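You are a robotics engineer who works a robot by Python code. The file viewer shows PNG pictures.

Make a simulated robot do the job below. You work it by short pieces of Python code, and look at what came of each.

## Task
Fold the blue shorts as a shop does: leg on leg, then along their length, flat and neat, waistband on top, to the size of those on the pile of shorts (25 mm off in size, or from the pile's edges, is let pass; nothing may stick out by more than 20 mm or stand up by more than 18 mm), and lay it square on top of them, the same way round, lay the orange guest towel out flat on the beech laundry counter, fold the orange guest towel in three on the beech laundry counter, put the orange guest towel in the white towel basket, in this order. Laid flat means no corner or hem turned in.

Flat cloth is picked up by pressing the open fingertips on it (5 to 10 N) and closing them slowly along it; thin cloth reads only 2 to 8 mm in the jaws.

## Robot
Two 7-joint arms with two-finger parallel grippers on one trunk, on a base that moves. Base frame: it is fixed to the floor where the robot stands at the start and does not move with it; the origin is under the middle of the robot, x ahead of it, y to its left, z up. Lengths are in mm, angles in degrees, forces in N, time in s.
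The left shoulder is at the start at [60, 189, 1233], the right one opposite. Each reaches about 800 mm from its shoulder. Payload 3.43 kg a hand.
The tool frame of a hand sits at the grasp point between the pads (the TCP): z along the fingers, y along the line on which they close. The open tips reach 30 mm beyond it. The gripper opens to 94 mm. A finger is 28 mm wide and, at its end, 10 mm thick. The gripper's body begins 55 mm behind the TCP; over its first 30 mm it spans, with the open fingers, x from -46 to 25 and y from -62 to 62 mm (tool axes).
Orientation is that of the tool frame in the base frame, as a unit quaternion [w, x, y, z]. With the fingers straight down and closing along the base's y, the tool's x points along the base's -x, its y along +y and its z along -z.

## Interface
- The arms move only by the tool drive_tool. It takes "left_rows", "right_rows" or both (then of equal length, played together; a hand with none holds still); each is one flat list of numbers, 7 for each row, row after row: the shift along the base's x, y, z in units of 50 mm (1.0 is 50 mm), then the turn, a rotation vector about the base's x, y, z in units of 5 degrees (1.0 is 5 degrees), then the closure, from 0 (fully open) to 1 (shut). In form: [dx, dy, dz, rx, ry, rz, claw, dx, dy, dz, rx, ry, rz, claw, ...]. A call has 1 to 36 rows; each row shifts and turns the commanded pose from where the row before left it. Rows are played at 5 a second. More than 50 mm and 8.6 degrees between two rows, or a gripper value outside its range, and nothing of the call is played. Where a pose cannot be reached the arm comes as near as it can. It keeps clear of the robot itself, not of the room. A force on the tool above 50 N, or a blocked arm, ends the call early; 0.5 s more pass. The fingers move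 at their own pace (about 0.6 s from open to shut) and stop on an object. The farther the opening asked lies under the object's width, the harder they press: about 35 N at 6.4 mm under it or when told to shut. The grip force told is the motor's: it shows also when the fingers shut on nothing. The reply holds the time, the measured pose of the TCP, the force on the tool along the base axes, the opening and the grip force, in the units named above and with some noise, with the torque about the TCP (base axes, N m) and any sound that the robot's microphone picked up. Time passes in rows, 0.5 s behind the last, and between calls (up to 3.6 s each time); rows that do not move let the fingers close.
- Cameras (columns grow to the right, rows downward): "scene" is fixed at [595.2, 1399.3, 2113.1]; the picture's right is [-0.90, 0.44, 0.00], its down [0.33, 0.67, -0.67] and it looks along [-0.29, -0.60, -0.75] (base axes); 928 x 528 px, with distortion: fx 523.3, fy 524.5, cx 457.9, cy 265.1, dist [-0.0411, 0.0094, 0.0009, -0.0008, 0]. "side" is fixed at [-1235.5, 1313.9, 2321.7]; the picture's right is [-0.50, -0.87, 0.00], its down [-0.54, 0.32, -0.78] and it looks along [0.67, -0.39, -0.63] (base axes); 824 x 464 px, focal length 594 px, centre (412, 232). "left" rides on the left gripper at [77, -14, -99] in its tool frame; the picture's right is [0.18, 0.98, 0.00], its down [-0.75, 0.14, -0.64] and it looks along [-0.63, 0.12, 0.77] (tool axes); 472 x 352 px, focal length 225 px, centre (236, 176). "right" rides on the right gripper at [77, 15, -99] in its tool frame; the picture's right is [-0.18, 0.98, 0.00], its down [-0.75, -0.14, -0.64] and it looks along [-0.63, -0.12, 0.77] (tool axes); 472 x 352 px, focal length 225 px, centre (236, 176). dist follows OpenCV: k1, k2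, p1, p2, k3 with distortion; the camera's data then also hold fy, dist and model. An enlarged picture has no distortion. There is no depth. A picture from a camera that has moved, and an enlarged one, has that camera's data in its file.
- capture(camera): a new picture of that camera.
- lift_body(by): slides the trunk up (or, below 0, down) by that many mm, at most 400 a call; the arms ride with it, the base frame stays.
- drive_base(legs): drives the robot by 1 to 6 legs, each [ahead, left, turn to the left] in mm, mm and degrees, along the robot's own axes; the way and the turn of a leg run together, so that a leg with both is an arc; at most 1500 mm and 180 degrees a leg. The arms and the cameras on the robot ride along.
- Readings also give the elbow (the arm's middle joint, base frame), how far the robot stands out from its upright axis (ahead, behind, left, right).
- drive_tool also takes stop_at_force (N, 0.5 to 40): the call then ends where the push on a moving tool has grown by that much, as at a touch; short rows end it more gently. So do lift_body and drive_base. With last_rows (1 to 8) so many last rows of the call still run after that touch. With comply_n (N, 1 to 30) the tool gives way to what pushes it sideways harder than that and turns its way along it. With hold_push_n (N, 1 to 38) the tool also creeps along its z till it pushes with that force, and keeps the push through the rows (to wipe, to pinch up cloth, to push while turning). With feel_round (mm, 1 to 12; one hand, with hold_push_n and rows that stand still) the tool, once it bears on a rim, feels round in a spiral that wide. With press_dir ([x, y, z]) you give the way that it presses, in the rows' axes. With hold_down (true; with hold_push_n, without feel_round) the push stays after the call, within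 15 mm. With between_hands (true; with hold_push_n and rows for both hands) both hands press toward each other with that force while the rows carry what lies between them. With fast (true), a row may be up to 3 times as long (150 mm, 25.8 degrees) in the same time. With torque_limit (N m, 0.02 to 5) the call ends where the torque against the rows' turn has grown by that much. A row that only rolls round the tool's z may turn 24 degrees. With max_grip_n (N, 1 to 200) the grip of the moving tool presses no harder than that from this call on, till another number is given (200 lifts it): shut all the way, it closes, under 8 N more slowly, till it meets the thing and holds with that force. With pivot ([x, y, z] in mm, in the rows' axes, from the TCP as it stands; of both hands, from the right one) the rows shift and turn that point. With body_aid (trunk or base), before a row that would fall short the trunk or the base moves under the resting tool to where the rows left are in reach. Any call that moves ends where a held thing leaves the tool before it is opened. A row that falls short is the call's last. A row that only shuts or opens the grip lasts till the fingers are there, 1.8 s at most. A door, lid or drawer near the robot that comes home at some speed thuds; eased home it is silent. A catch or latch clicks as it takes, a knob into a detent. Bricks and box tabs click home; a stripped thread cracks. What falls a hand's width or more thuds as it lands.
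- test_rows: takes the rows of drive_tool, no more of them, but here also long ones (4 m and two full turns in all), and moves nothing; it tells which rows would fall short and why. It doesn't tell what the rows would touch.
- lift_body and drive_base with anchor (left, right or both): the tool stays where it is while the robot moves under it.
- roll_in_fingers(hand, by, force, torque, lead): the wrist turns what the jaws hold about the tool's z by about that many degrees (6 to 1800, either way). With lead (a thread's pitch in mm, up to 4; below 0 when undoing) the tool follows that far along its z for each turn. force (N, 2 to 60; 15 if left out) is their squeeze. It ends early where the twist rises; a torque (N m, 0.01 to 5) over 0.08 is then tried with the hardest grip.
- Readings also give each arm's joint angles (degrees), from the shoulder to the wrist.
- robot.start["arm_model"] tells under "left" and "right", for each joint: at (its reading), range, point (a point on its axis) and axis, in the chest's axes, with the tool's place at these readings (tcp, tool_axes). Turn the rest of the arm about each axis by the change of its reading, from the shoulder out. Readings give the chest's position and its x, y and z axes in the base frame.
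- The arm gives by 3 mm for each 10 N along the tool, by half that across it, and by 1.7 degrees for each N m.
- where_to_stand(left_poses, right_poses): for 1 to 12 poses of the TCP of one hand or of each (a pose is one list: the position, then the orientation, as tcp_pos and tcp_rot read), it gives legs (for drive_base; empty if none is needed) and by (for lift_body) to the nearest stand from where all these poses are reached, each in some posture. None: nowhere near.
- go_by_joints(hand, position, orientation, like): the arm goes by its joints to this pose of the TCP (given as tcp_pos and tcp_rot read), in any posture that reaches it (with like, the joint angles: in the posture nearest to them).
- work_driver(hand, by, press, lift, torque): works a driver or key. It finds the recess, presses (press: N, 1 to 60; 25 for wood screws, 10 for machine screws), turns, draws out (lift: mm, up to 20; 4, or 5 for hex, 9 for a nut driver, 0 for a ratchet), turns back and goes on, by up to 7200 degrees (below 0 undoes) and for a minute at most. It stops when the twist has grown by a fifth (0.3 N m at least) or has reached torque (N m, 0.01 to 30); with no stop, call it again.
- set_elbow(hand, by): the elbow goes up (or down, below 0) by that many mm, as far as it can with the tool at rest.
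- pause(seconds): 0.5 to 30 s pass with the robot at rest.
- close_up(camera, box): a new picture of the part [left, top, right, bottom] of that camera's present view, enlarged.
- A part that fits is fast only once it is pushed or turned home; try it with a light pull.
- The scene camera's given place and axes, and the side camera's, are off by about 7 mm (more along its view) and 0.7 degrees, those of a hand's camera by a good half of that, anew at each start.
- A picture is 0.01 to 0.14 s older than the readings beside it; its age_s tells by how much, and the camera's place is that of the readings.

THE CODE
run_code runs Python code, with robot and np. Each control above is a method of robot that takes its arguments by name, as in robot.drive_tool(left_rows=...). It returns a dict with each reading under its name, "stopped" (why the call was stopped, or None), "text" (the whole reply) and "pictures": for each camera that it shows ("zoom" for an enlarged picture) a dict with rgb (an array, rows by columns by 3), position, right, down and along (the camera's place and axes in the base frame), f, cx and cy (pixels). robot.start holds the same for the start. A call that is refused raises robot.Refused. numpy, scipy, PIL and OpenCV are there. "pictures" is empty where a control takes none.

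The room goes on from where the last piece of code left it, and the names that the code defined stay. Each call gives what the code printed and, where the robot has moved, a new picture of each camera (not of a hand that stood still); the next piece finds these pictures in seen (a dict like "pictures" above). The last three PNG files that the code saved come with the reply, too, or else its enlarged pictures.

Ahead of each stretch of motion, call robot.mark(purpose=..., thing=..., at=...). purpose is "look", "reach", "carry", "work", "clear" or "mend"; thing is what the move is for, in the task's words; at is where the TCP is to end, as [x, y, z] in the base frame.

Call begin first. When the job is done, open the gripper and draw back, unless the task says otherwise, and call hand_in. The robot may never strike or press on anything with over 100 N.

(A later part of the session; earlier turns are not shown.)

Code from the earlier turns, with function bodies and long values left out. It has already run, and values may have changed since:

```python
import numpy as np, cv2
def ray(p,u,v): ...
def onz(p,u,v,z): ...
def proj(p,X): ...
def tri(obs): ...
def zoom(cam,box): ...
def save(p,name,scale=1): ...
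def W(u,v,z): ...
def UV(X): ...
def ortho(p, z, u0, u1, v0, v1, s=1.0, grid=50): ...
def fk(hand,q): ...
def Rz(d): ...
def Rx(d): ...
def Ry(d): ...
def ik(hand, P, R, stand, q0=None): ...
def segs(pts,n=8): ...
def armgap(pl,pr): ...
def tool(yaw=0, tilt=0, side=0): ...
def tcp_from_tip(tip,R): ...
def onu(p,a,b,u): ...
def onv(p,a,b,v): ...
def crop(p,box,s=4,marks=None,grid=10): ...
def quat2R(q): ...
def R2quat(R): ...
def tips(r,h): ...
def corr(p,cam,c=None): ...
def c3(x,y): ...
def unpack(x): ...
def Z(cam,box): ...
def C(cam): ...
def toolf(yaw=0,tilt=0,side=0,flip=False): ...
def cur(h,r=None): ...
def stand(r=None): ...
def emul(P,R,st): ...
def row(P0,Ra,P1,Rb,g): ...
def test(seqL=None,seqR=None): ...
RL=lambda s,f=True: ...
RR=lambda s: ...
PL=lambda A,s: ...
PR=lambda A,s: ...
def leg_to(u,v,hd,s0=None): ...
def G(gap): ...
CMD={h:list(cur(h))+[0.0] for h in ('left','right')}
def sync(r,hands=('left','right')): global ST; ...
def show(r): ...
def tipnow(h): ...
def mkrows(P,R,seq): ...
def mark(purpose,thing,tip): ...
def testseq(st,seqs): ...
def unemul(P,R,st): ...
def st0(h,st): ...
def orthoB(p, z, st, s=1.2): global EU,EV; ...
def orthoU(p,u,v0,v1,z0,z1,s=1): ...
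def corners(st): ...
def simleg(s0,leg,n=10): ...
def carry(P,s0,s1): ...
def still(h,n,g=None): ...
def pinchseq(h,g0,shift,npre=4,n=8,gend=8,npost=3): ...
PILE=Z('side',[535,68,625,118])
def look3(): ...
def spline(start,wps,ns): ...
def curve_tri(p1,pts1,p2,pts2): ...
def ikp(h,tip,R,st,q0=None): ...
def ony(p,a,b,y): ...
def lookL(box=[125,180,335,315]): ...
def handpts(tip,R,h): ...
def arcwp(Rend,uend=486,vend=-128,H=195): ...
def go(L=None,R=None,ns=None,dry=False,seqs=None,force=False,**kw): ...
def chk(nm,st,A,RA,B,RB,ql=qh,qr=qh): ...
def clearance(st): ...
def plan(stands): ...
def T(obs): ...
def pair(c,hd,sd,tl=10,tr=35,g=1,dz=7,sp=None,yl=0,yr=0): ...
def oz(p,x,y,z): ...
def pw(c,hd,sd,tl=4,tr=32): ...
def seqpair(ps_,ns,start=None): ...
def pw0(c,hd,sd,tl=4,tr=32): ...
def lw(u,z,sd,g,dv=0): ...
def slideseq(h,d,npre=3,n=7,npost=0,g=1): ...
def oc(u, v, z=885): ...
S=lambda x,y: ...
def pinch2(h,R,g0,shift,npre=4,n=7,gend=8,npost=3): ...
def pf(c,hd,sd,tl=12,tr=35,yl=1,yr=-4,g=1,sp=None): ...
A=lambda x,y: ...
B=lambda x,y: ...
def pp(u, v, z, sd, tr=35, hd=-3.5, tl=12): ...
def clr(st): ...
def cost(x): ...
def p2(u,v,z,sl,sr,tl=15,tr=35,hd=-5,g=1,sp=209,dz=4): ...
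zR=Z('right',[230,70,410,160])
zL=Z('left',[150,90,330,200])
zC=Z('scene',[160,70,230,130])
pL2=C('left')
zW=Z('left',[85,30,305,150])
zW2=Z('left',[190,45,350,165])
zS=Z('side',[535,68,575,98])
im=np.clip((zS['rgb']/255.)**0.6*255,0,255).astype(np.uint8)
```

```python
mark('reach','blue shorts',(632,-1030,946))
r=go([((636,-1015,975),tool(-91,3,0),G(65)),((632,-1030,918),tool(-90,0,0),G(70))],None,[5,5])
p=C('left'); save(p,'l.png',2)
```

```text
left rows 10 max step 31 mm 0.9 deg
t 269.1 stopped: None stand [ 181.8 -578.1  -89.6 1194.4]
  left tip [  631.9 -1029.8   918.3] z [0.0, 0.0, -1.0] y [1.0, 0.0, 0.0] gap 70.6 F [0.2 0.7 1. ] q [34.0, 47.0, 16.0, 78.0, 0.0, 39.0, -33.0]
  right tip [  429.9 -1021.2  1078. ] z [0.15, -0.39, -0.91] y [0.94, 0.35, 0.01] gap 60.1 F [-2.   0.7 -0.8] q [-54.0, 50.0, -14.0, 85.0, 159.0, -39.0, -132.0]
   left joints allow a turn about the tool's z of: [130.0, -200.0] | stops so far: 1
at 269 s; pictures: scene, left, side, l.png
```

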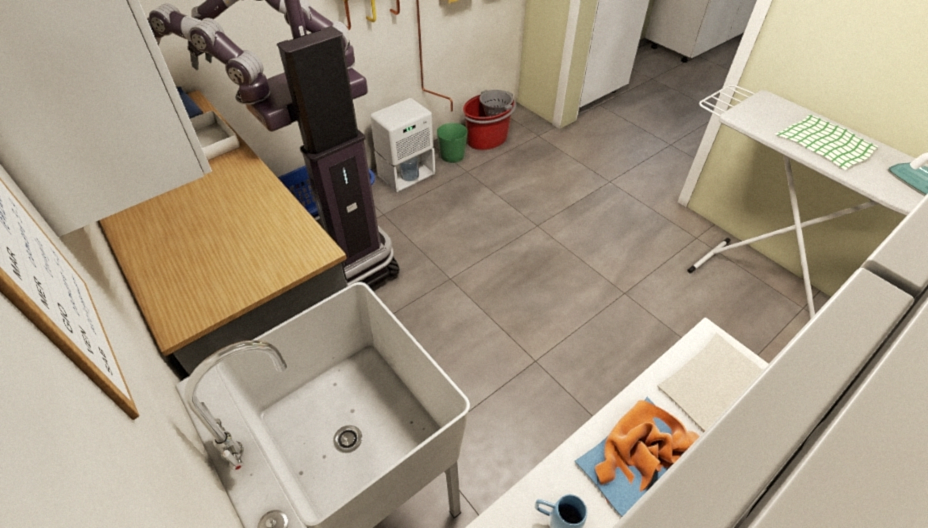

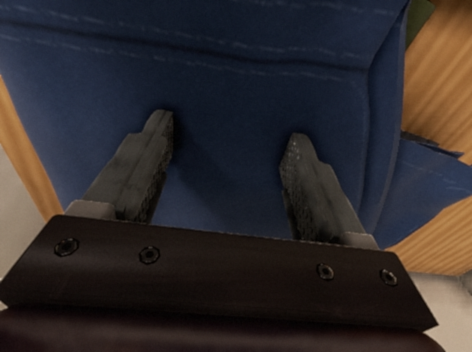

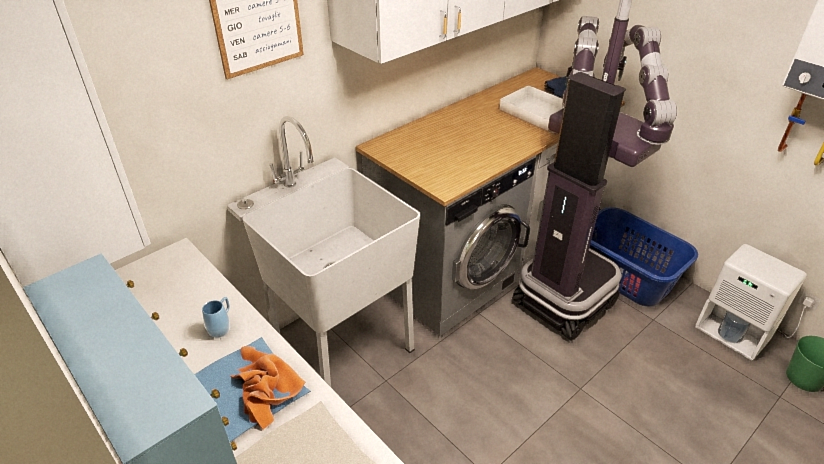

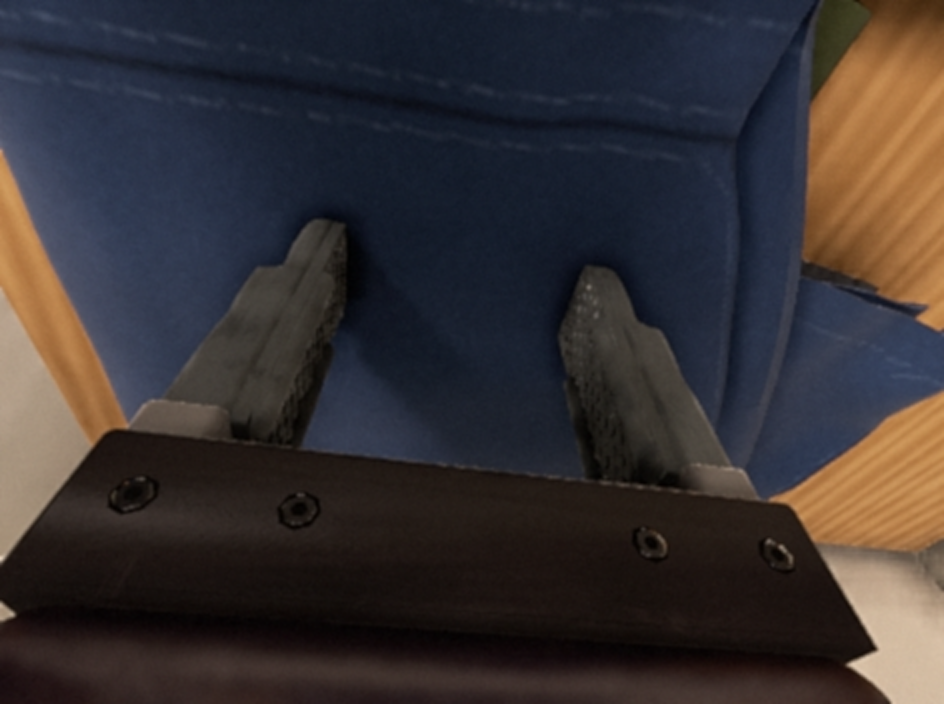

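```python
def slide2(h,d,rot,npre=3,n=7,npost=0,g=None):
    P,R=cur(h); g=CMD[h][2] if g is None else g; d=np.array(d,float); tip=P+30*R[:,2]; s=[(P,R,g)]*npre
    for k in range(1,n+1):
        t=k/n; t=0.5*t+0.5*(3*t*t-2*t**3); R1=Rz(rot*t)@R; s.append((tip+d*t-30*R1[:,2],R1,g))
    return s+[s[-1]]*npost
def gam(p,g=0.6):
    im=p['rgb'] if isinstance(p,dict) else p
    return np.clip((im/255.)**g*255,0,255).astype(np.uint8)
pR0=C('right'); zS0=Z('side',[535,68,575,98]); zC0=Z('scene',[160,70,230,130])
mark('work','blue shorts',(650,-1030,944))
r=go(seqs={'left':slide2('left',(18,0,0),-5,npre=3,n=7)},hold_push_n=3.5,press_dir=[0,0,-1])
pR1=C('right'); zS1=Z('side',[535,68,575,98]); zC1=Z('scene',[160,70,230,130])
save(np.hstack([gam(ortho(pR0,912,470,600,-1250,-1000,2)),gam(ortho(pR1,912,470,600,-1250,-1000,2))]),'r.png')
save(np.vstack([gam(zS0),gam(zS1)]),'s.png'); save(np.vstack([gam(zC0),gam(zC1)]),'c.png')
```

```text
left rows 10 max step 3 mm 0.9 deg
t 271.6 stopped: None stand [ 181.8 -578.1  -89.6 1194.4]
  left tip [  649.1 -1030.4   916.7] z [-0.01, 0.0, -1.0] y [1.0, -0.08, -0.01] gap 70.6 F [-2.2  0.3  2.9] q [35.0, 49.0, 15.0, 75.0, 0.0, 41.0, -40.0]
  right tip [  429.6 -1021.4  1077.9] z [0.15, -0.39, -0.91] y [0.94, 0.35, 0.01] gap 60.1 F [-2.1  0.9 -0.9] q [-54.0, 50.0, -14.0, 85.0, 159.0, -39.0, -132.0]
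   left joints allow a turn about the tool's z of: [130.0, -210.0] | stops so far: 1
at 272 s; pictures: scene, left, side, r.png, s.png, c.png
```

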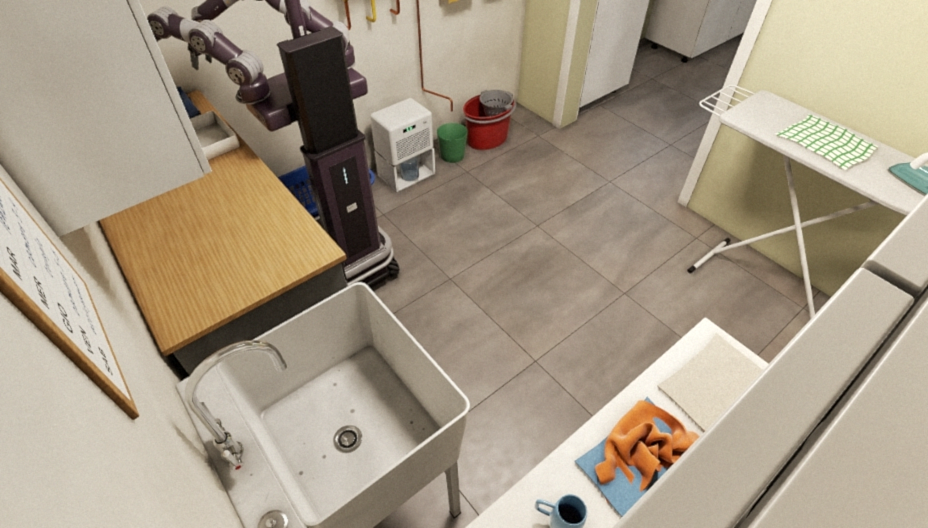

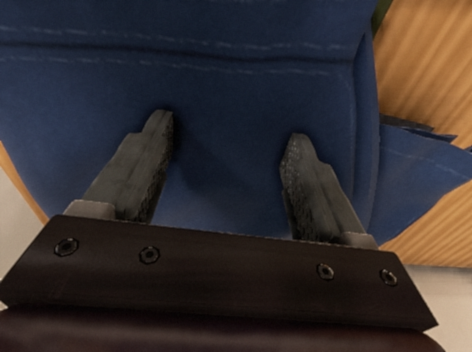

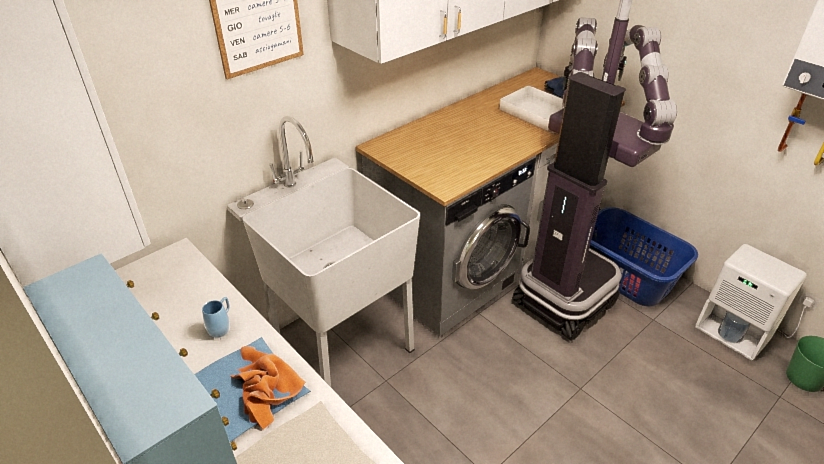

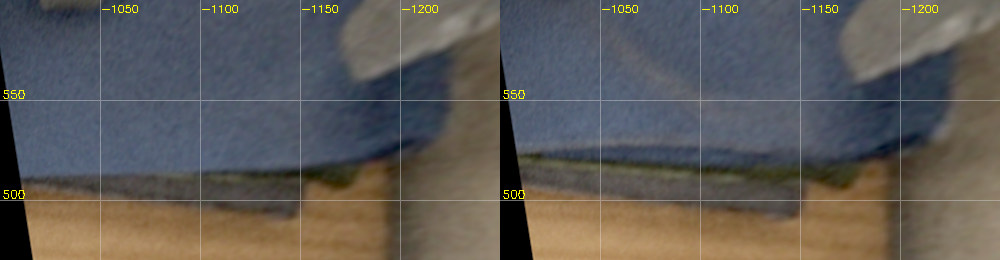

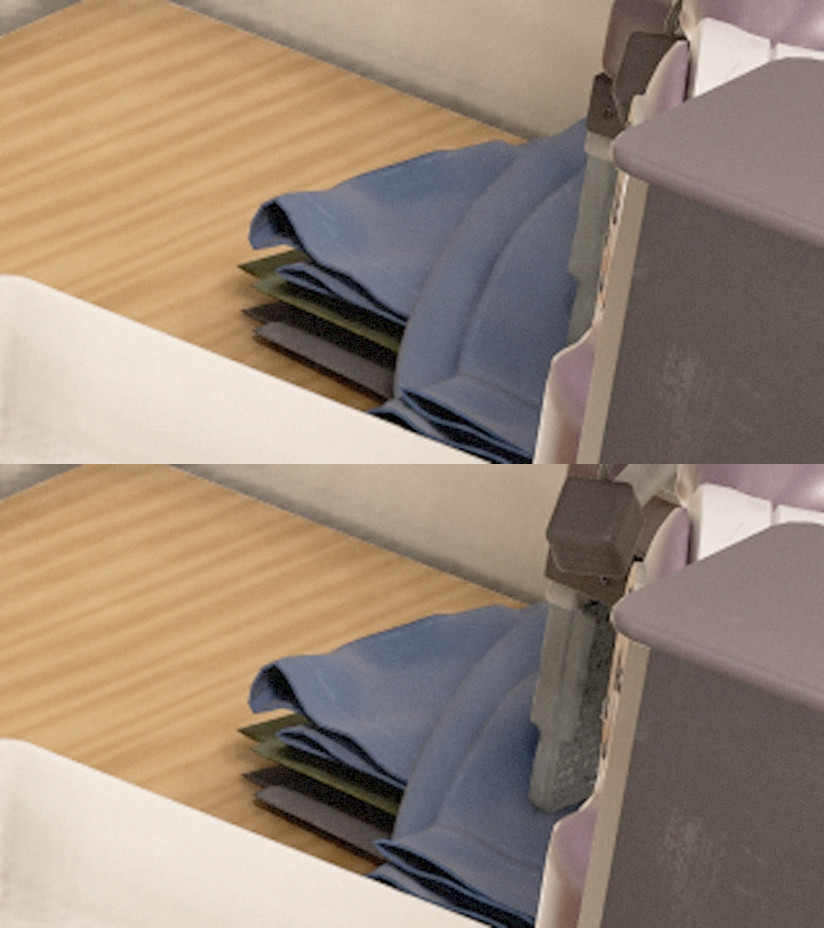

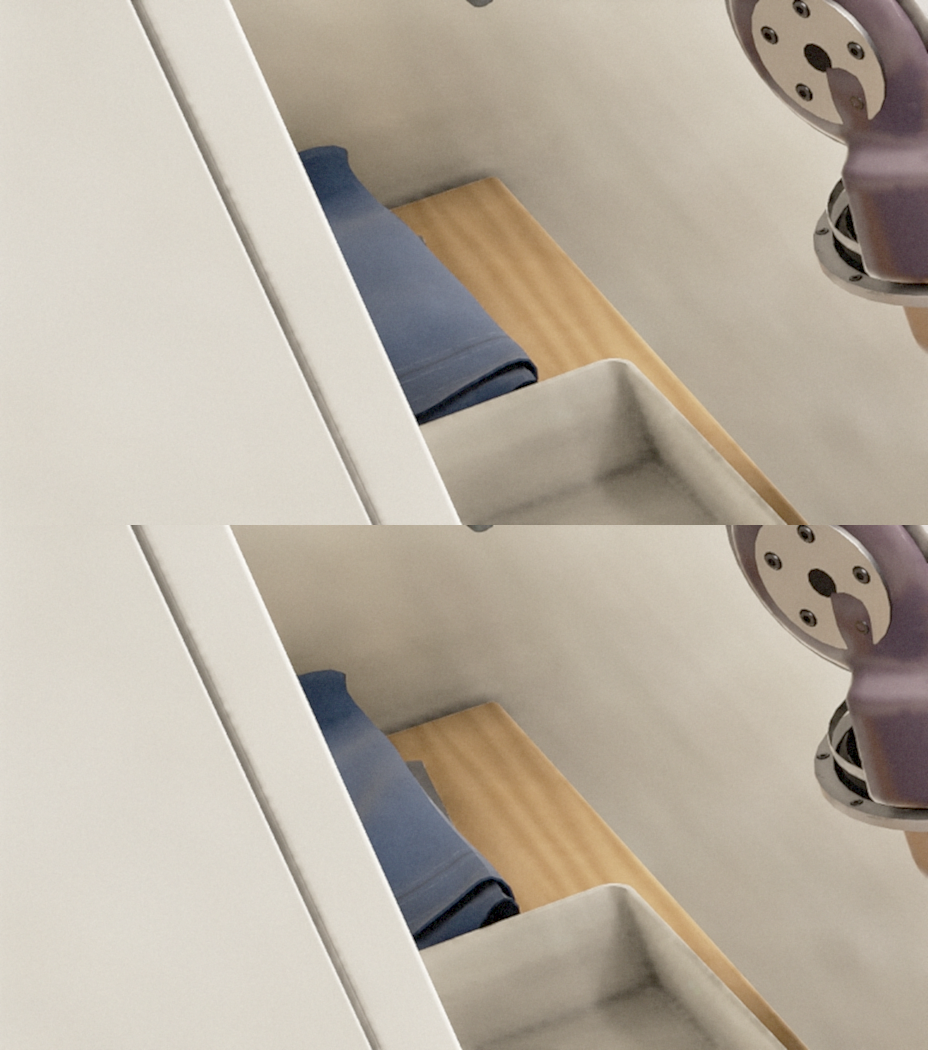

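```python
RA=tool(-3,6,-20)
tA=np.array([745,-1189,924.])
mark('reach','blue shorts',tA-30*RA[:,2])
wp=[((655,-1040,962),tool(-85,0,0),G(65)),((712,-1125,995),tool(-35,5,-12),G(45)),(tA-42*RA[:,2],RA,G(38))]
print(go(wp,None,[3,7,5],dry=True))
r=go(wp,None,[3,7,5])
p=C('left'); save(gam(p),'l.png',2)
```

```text
{'left': [18.8, 7.4]} left hand would fall short: row 9 (row 9: joint 6 at its end (1 is at the shoulder); short by 13.0 mm and 6.0 degrees; another posture of the arm reaches the last pose; with body_aid the robot looks for a place from which the rows are in reach)
False
{'left': [18.8, 7.4]} left hand would fall short: row 9 (row 9: joint 6 at its end (1 is at the shoulder); short by 13.0 mm and 6.0 degrees; another posture of the arm reaches the last pose; with body_aid the robot looks for a place from which the rows are in reach)
Traceback (most recent call last):
  File "code148", line 7, in <module>
    r=go(wp,None,[3,7,5])
  File "code55", line 11, in go
    raise RuntimeError('not run')
RuntimeError: not run
at 272 s; pictures: scene, side
```

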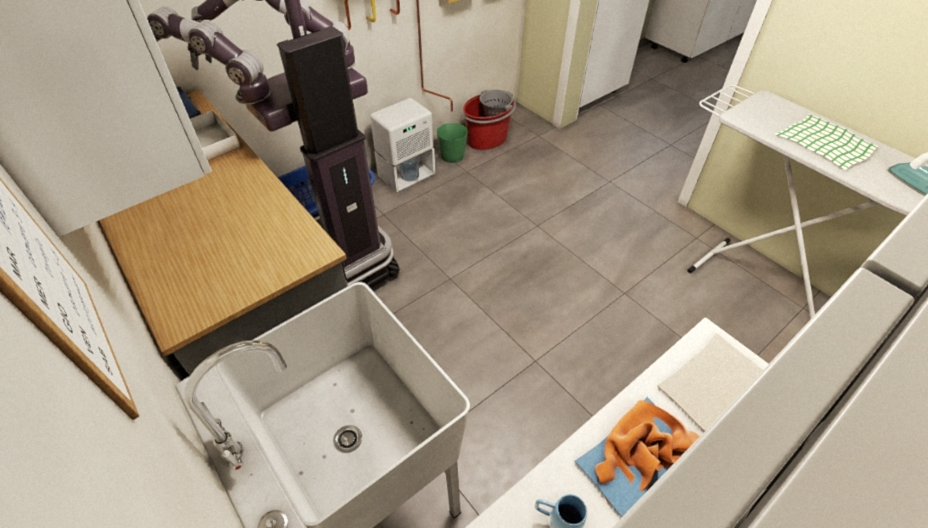

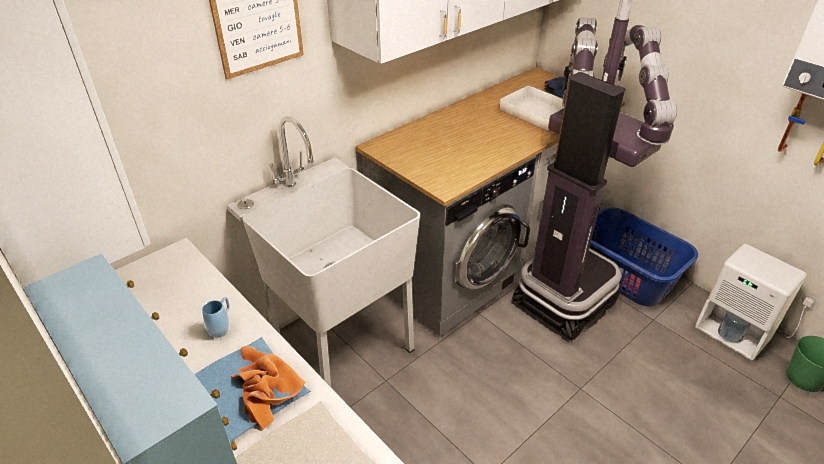

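```python
RA=tool(-3,9,-21)
wp=[((655,-1040,958),tool(-85,6,0),G(65)),((712,-1125,985),tool(-35,17,-14),G(45)),(tA-42*RA[:,2],RA,G(38))]
print(go(wp+[(tA,RA,G(38)),(tA+[0,-18,0],RA,G(38))],None,[3,7,5,4,3],dry=True))
r=go(wp,None,[3,7,5])
p=C('left'); save(gam(p),'l.png',2)
```

```text
{'left': [17.1, 7.7]} every row is in reach
True
left rows 15 max step 17 mm 7.7 deg
t 275.2 stopped: None stand [ 181.8 -578.1  -89.6 1194.5]
  left tip [  740.5 -1174.1   960.7] z [0.14, -0.36, -0.92] y [0.05, 0.93, -0.35] gap 37.4 F [ 0.5  0.2 -0.2] q [37.0, 68.0, 2.0, 49.0, 9.0, 40.0, 46.0]
  right tip [  429.9 -1021.3  1078. ] z [0.15, -0.39, -0.91] y [0.94, 0.35, 0.01] gap 60.1 F [-2.   1.  -0.9] q [-54.0, 50.0, -14.0, 85.0, 158.0, -39.0, -132.0]
   left joints allow a turn about the tool's z of: [210.0, -120.0] | stops so far: 1
at 275 s; pictures: scene, left, side, l.png
```

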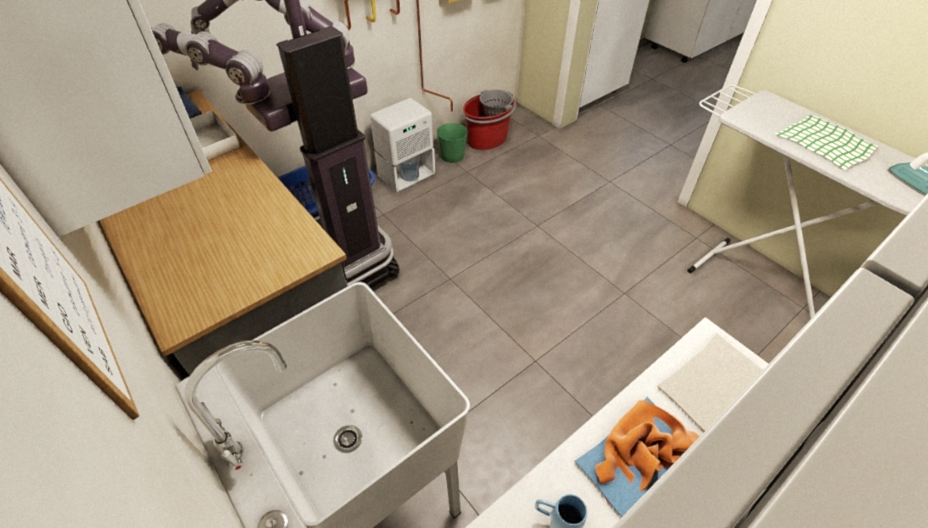

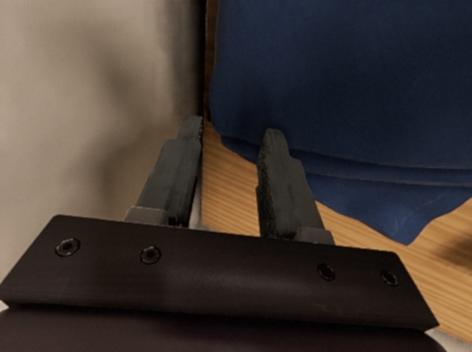

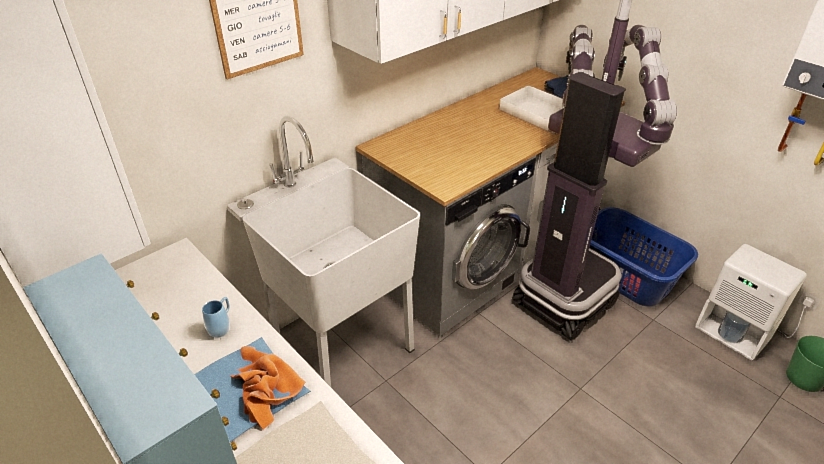

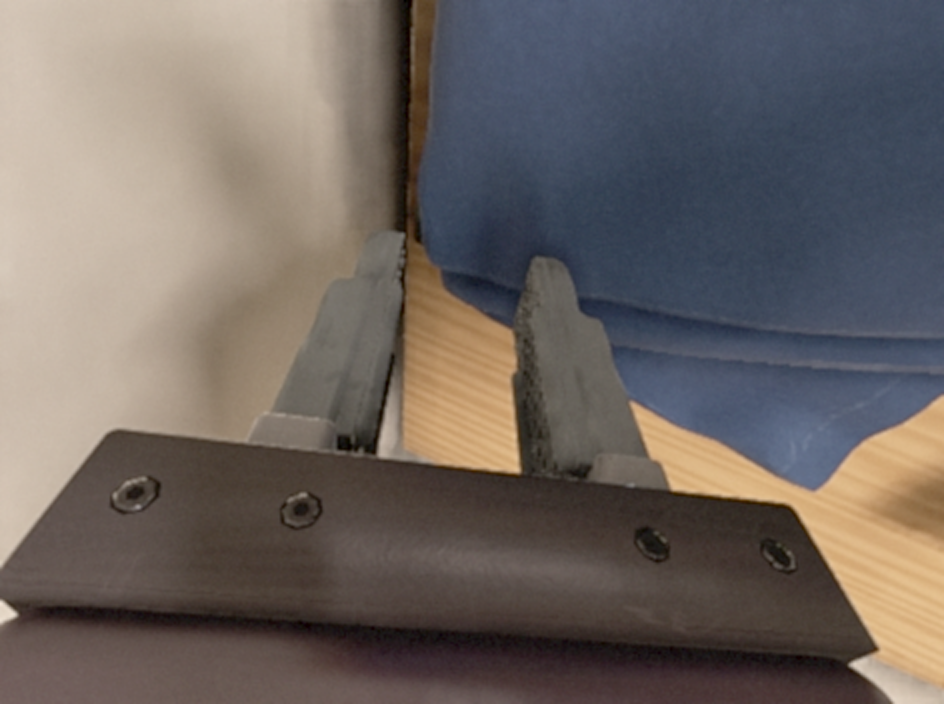

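```python
print(UV(p['position']))
print(T([(p,215,131),(zL,328,245)]))
for px in [(215,131),(210,105),(214,60),(218,5),(222,141)]:
    print(px,[oz(p,*px,z).round().tolist() for z in (915,925,935)])
print('wall',oz(p,207,10,875),oz(p,205,100,875))
pp=C('right'); print(T([(p,215,131),(zR,395,233)]))
```

```text
[  650.5 -1138.1  1070. ]
(array([  760.8, -1195.1,   935. ]), [0.9, 0.9])
(215, 131) [[778.0, -1204.0, 915.0], [770.0, -1200.0, 925.0], [762.0, -1196.0, 935.0]]
(210, 105) [[754.0, -1211.0, 915.0], [747.0, -1206.0, 925.0], [740.0, -1201.0, 935.0]]
(214, 60) [[717.0, -1209.0, 915.0], [713.0, -1205.0, 925.0], [708.0, -1200.0, 935.0]]
(218, 5) [[684.0, -1209.0, 915.0], [682.0, -1204.0, 925.0], [680.0, -1200.0, 935.0]]
(222, 141) [[787.0, -1196.0, 915.0], [778.0, -1193.0, 925.0], [769.0, -1189.0, 935.0]]
wall [  698.2 -1236.1   875. ] [  776.6 -1235.4   875. ]
(array([  766.2, -1196.4,   931.6]), [1.7, 1.7])
at 275 s; pictures: none, as the robot has not moved
```

```python
tA=np.array([745,-1193,922.])
mark('reach','blue shorts',tA-30*RA[:,2])
r=go([(tA,RA,G(37)),(tA+[0,0,-0.5],RA,G(22)),(tA+[0,0,-1],RA,1.0),(tA+[0,0,-1],RA,1.0)],None,[5,2,3,1])
p=C('left'); save(gam(p),'l.png',2)
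```

```text
left rows 11 max step 12 mm 0.1 deg
t 283.6 stopped: None stand [ 181.8 -578.1  -89.6 1194.5]
  left tip [  744.6 -1192.8   920.7] z [0.14, -0.36, -0.92] y [0.05, 0.93, -0.36] gap 0.0 F [0.1 0.6 0. ] q [36.0, 80.0, -2.0, 37.0, 8.0, 43.0, 48.0]
  right tip [  430.  -1021.4  1077.9] z [0.15, -0.39, -0.91] y [0.94, 0.35, 0.01] gap 60.1 F [-2.   0.8 -0.8] q [-54.0, 50.0, -14.0, 85.0, 159.0, -39.0, -132.0]
   left joints allow a turn about the tool's z of: [220.0, -120.0] | stops so far: 1
at 284 s; pictures: scene, left, side, l.png
```

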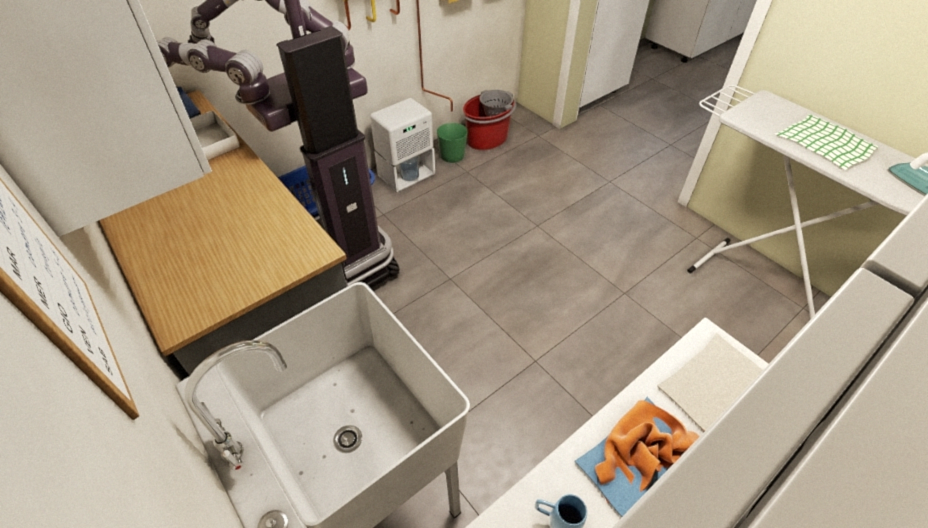

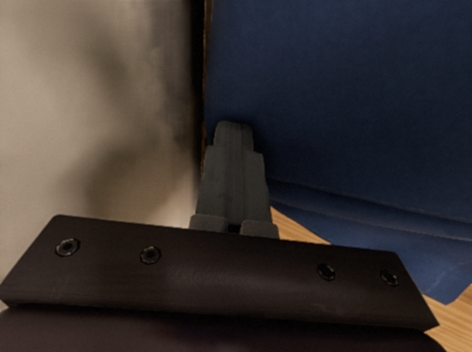

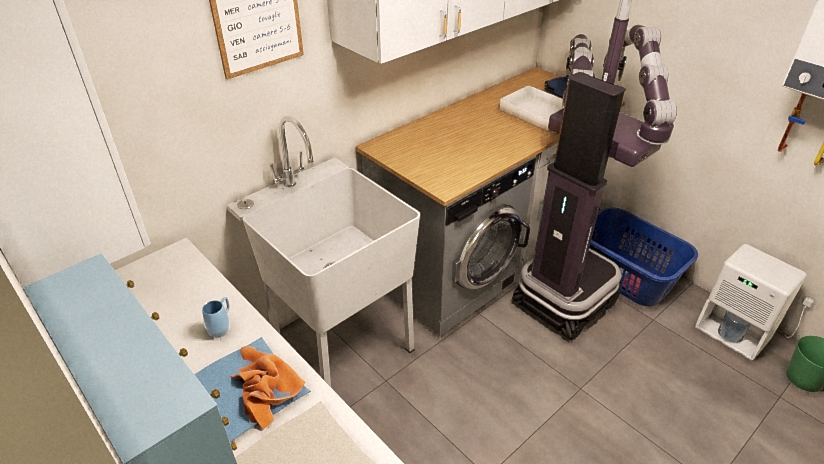

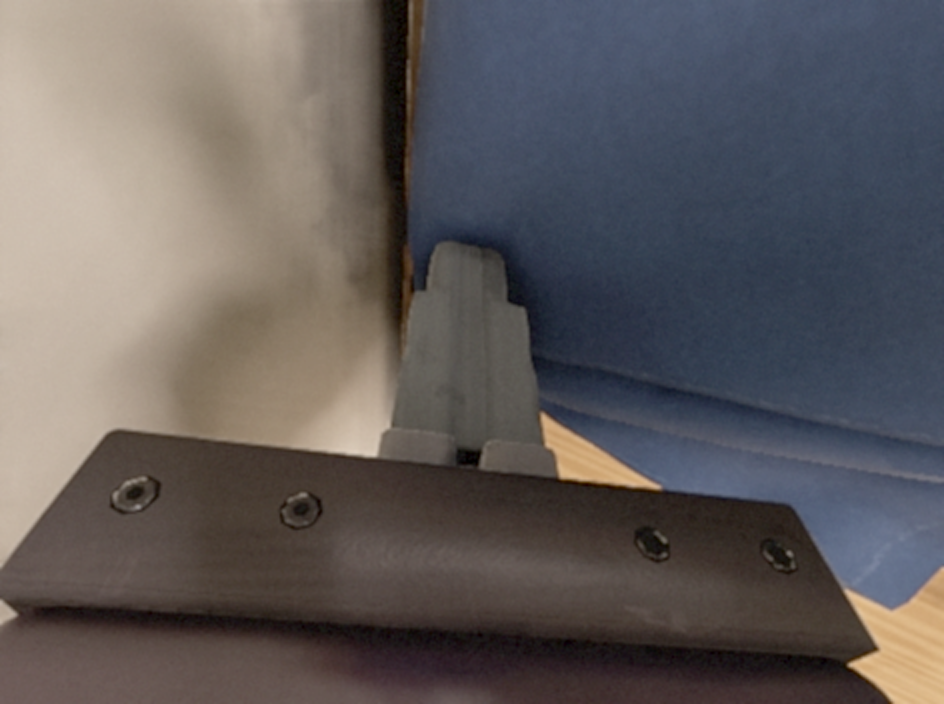

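```python
for px in [(204,115),(206,60),(211,5)]:
    print(px,[oz(p,*px,z).round().tolist() for z in (910,915,920)])
print('wall',oz(p,204,10,875))
for nm,px,z in [('fold outer',(335,89),905),('fold inner',(686,255),903),('hem top',(81,161),903),('hem low',(90,178),897),('waist outer',(128,258),902),('grey fold inner',(681,290),888)]:
    print(nm,oz(PILE,*px,z), oz(PILE,*px,z+4))
save(gam(ortho(p,915,640,860,-1250,-960,3)),'o.png')
zS2=Z('side',[535,68,575,98]); save(gam(zS2),'s.png')
```

```text
(204, 115) [[744.0, -1217.0, 910.0], [740.0, -1215.0, 915.0], [736.0, -1212.0, 920.0]]
(206, 60) [[708.0, -1217.0, 910.0], [705.0, -1215.0, 915.0], [703.0, -1212.0, 920.0]]
(211, 5) [[682.0, -1215.0, 910.0], [681.0, -1213.0, 915.0], [679.0, -1210.0, 920.0]]
wall [  693.5 -1237.2   875. ]
fold outer [  776.9 -1217.3   905. ] [  772.2 -1209.5   909. ]
fold inner [  509.6 -1188.7   903. ] [  505.6 -1181.    907. ]
hem top [  819.9 -1023.8   903. ] [  815.  -1016.6   907. ]
hem low [  809.3 -1020.2   897. ] [  804.5 -1013.    901. ]
waist outer [ 723.4 -943.6  902. ] [ 718.8 -936.6  906. ]
grey fold inner [  501.2 -1176.6   888. ] [  497.3 -1169.    892. ]
at 284 s; pictures: o.png, s.png
```

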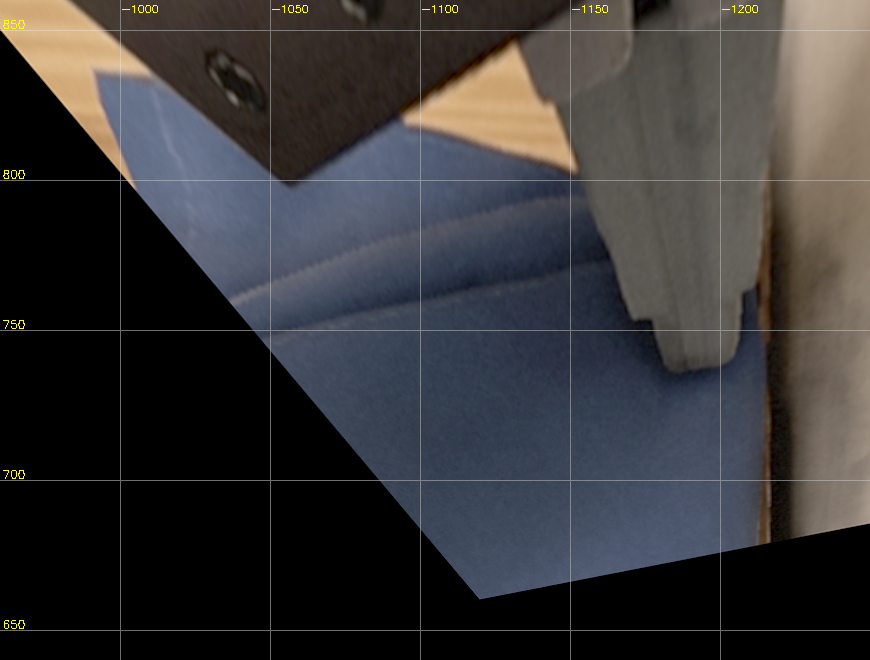

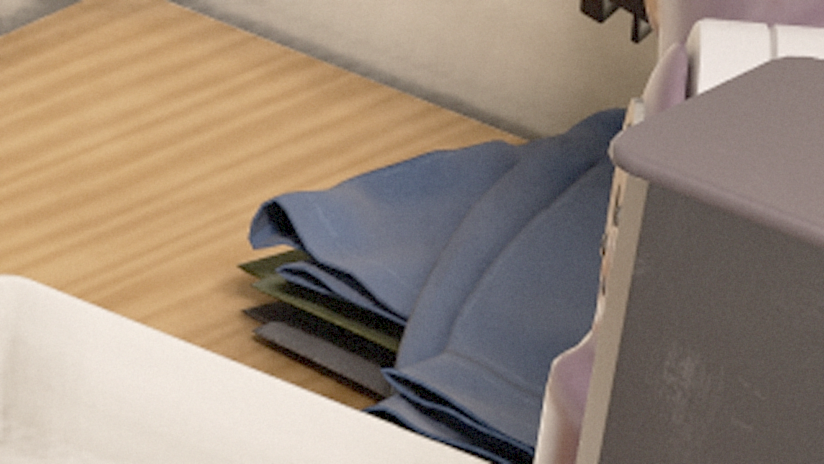

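```python
RB=tool(-3,12,-4)
tB=np.array([794,-1055,913.])
mark('reach','blue shorts',tB-30*RB[:,2])
t0=tipnow('left')[0]
wp=[(t0-28*RA[:,2]+[3,8,0],RA,1.0),((783,-1100,962),tool(-3,14,-10),1.0),(tB+[0,-2,30],RB,1.0),(tB,RB,1.0)]
print(go(wp+[(tB+[-10,20,-3],RB,1.0)],None,[2,4,3,4,3],dry=True))
r=go(wp,None,[2,4,3,4])
p=C('left'); save(gam(p),'l.png',2)
zS2=Z('side',[535,68,575,98]); save(gam(zS2),'s.png')
```

```text
{'left': [23.5, 3.0]} every row is in reach
True
left rows 13 max step 24 mm 3.0 deg
t 286.5 stopped: None stand [ 181.9 -578.2  -89.6 1194.5]
  left tip [  794.2 -1054.9   913.7] z [0.2, -0.08, -0.98] y [0.05, 1.0, -0.07] gap 0.0 F [0.  0.6 0.4] q [43.0, 66.0, 6.0, 54.0, -8.0, 43.0, 49.0]
  right tip [  430.  -1021.5  1077.9] z [0.15, -0.39, -0.91] y [0.94, 0.35, 0.01] gap 60.1 F [-2.   1.  -0.8] q [-54.0, 50.0, -14.0, 85.0, 159.0, -39.0, -132.0]
   left joints allow a turn about the tool's z of: [220.0, -120.0] | stops so far: 1
at 287 s; pictures: scene, left, side, l.png, s.png
```

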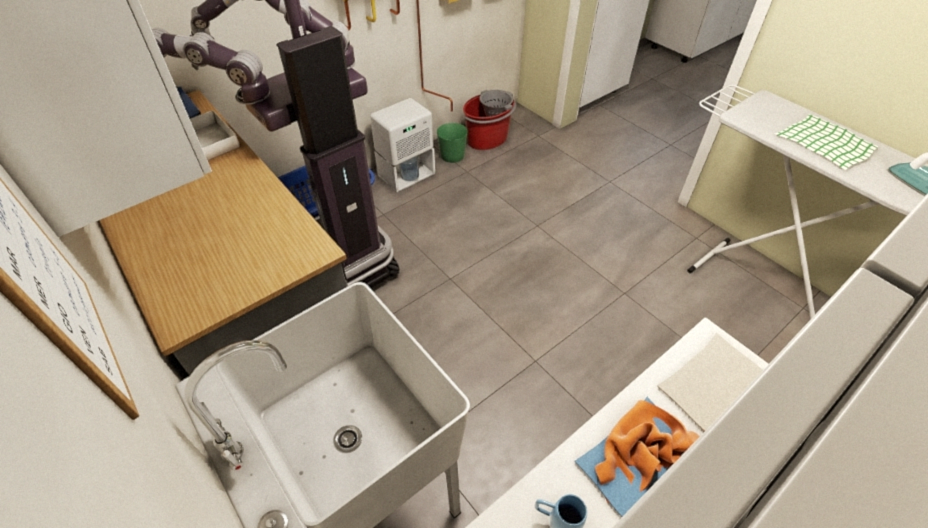

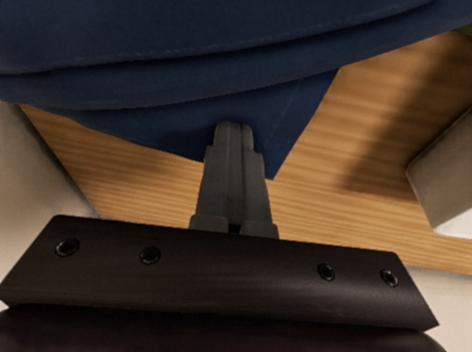

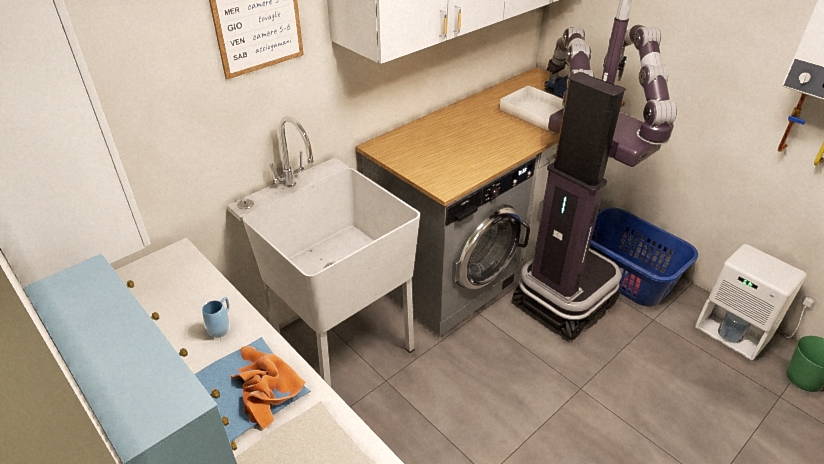

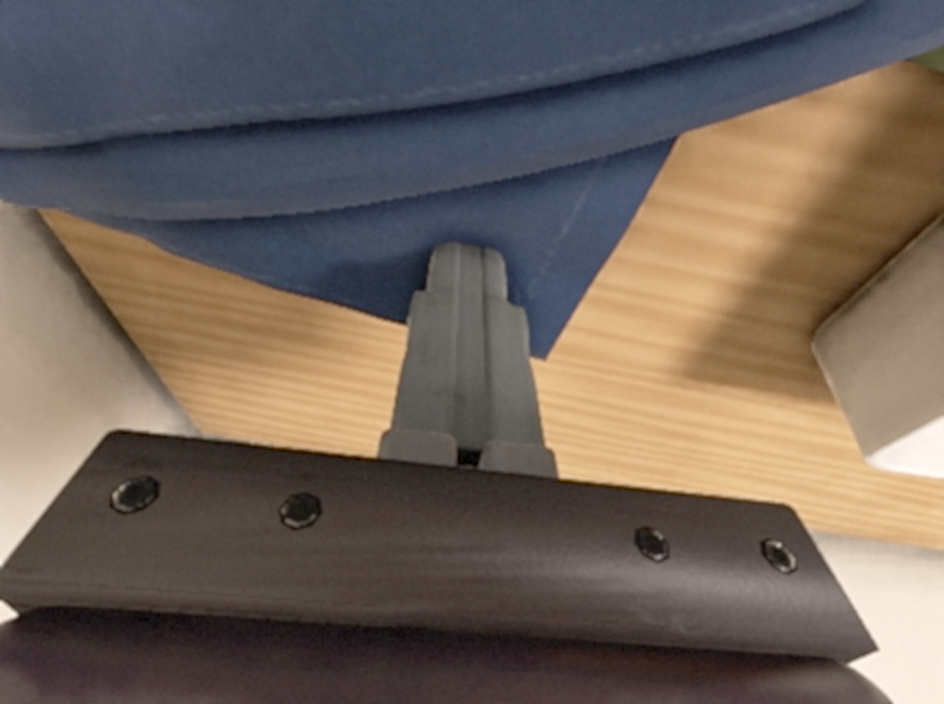

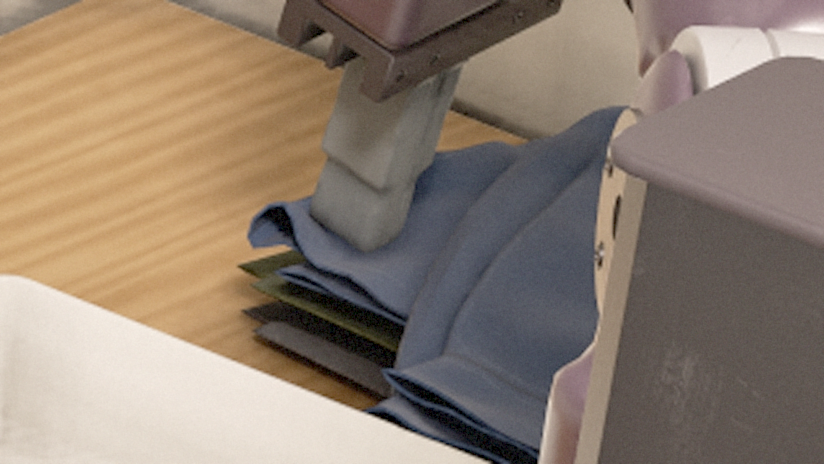

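```python
mark('work','blue shorts',tB-30*RB[:,2]+[-8,24,-3])
r=go(seqs={'left':slide2('left',(-8,24,0),3,npre=3,n=7)},hold_push_n=5,press_dir=[0,0,-1])
p=C('left'); save(gam(p),'l.png',2)
zS3=Z('side',[535,68,575,98]); save(gam(zS3),'s.png')
```

```text
left rows 10 max step 4 mm 0.5 deg
t 289.0 stopped: None stand [ 181.9 -578.2  -89.6 1194.6]
  left tip [  786.2 -1031.8   912.6] z [0.21, -0.08, -0.97] y [-0.0, 1.0, -0.08] gap 0.0 F [ 0.6 -3.2  4.9] q [44.0, 60.0, 10.0, 62.0, -9.0, 37.0, 53.0]
  right tip [  429.7 -1021.6  1077.9] z [0.15, -0.39, -0.91] y [0.94, 0.35, 0.01] gap 60.1 F [-2.1  1.1 -0.8] q [-54.0, 50.0, -14.0, 85.0, 159.0, -39.0, -132.0]
   left joints allow a turn about the tool's z of: [220.0, -120.0] | stops so far: 1
at 289 s; pictures: scene, left, side, l.png, s.png
```

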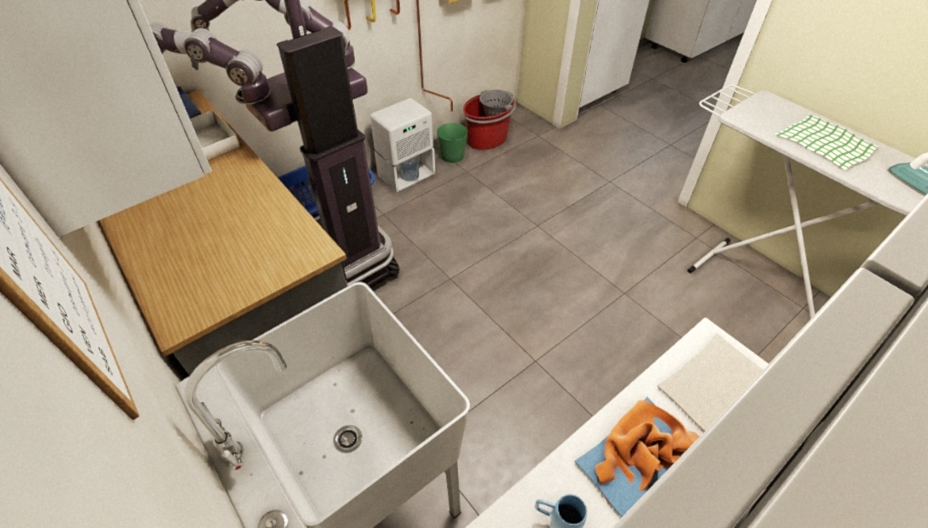

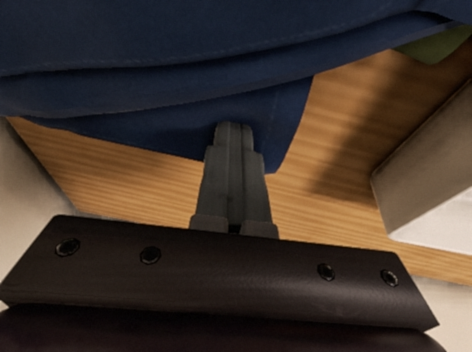

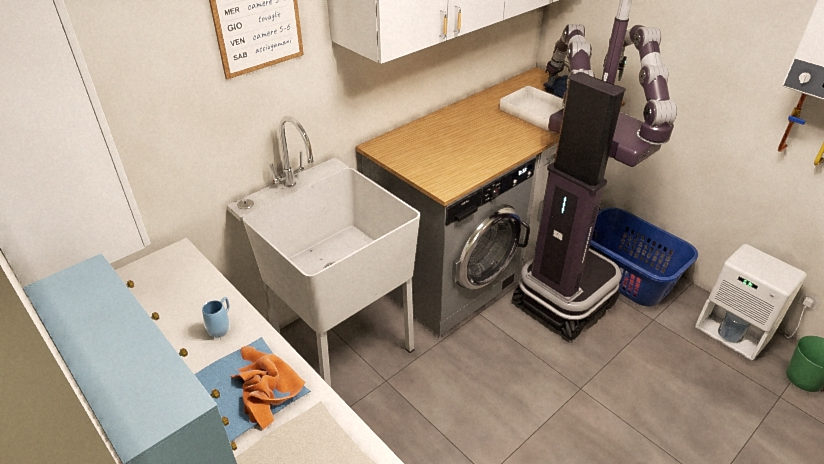

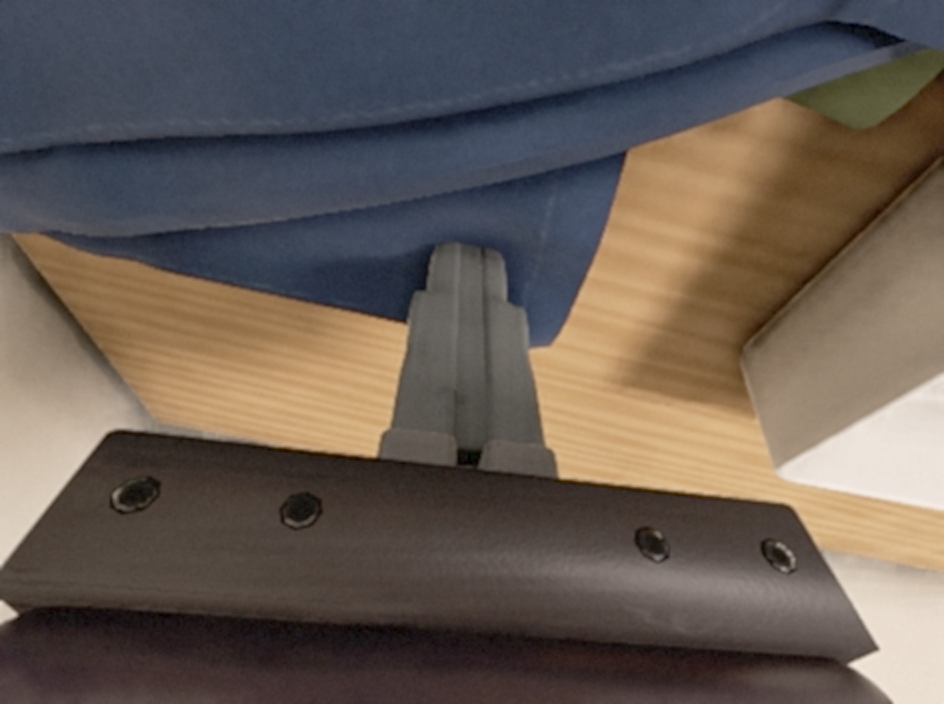

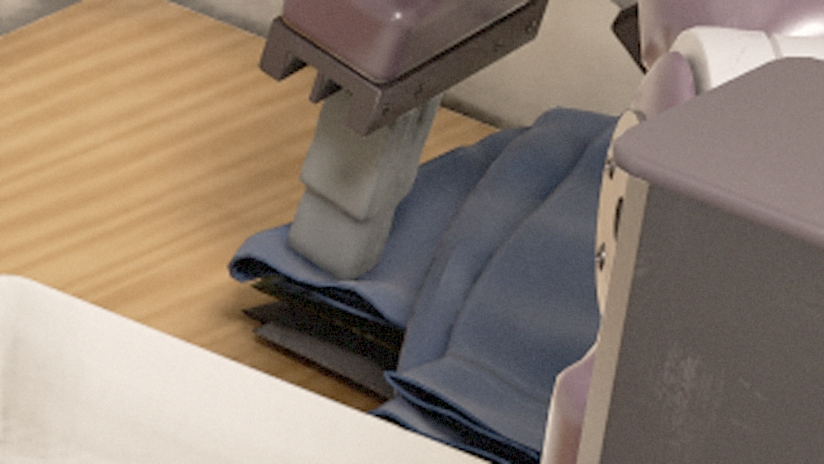

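```python
print(UV(p['position']))
save(gam(ortho(p,920,700,860,-1230,-900,3)),'o.png')
print('hem corner',T([(p,275,172),(zS3,231,268)]))
print('hump',[oz(zS3,552,109,z) for z in (925,930,935,940)])
```

```text
[  688.5 -1032.7  1020.9]
hem corner (array([ 804.7, -995.9,  917. ]), [0.3, 0.3])
hump [array([  798.9, -1171.7,   925. ]), array([  792.8, -1162. ,   930. ]), array([  786.6, -1152.3,   935. ]), array([  780.5, -1142.6,   940. ])]
at 289 s; pictures: o.png
```

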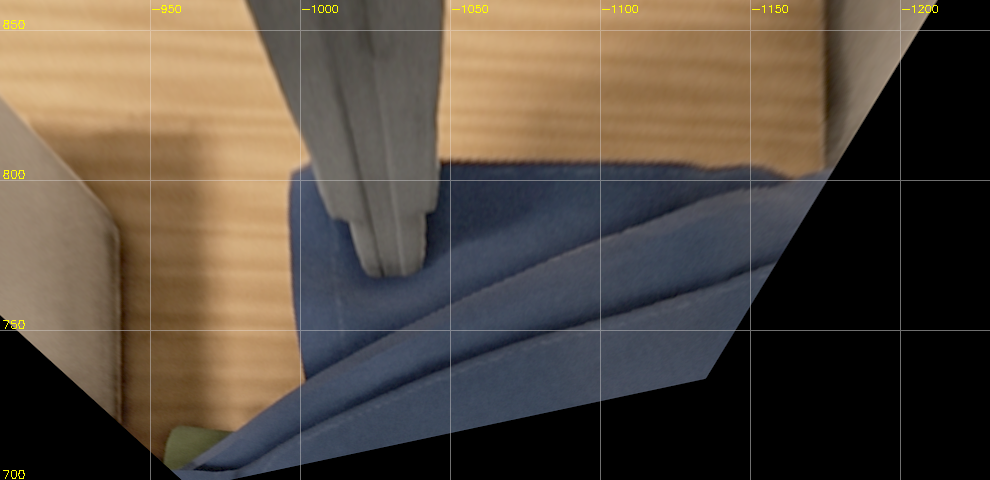

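```python
RC=tool(16,22,-4)
tC=np.array([775,-1085,921.])
mark('reach','blue shorts',tC-30*RC[:,2])
t0,R0_,_=tipnow('left')
wp=[(t0+[0,-3,24],tool(3,14,-4),1.0),(tC+[1,6,20],RC,1.0),(tC,RC,1.0)]
print(go(wp+[(tC+[5,-24,-3],RC,1.0)],None,[2,3,3,3],dry=True))
r=go(wp,None,[2,3,3])
p=C('left'); save(gam(p),'l.png',2)
zS2=Z('side',[535,68,575,98]); save(gam(zS2),'s.png')
```

```text
{'left': [21.8, 5.2]} every row is in reach
True
left rows 8 max step 22 mm 5.2 deg
t 291.1 stopped: None stand [ 181.8 -578.1  -89.6 1194.5]
  left tip [  774.6 -1083.7   919. ] z [0.37, 0.05, -0.93] y [-0.28, 0.96, -0.06] gap 0.0 F [-0.   0.7  0.3] q [35.0, 69.0, 6.0, 48.0, -26.0, 49.0, 88.0]
  right tip [  430.  -1021.1  1077.9] z [0.15, -0.39, -0.91] y [0.94, 0.35, 0.01] gap 60.1 F [-2.1  1.1 -0.9] q [-54.0, 50.0, -14.0, 85.0, 158.0, -39.0, -132.0]
   left joints allow a turn about the tool's z of: [260.0, -80.0] | stops so far: 1
at 291 s; pictures: scene, left, side, l.png, s.png
```

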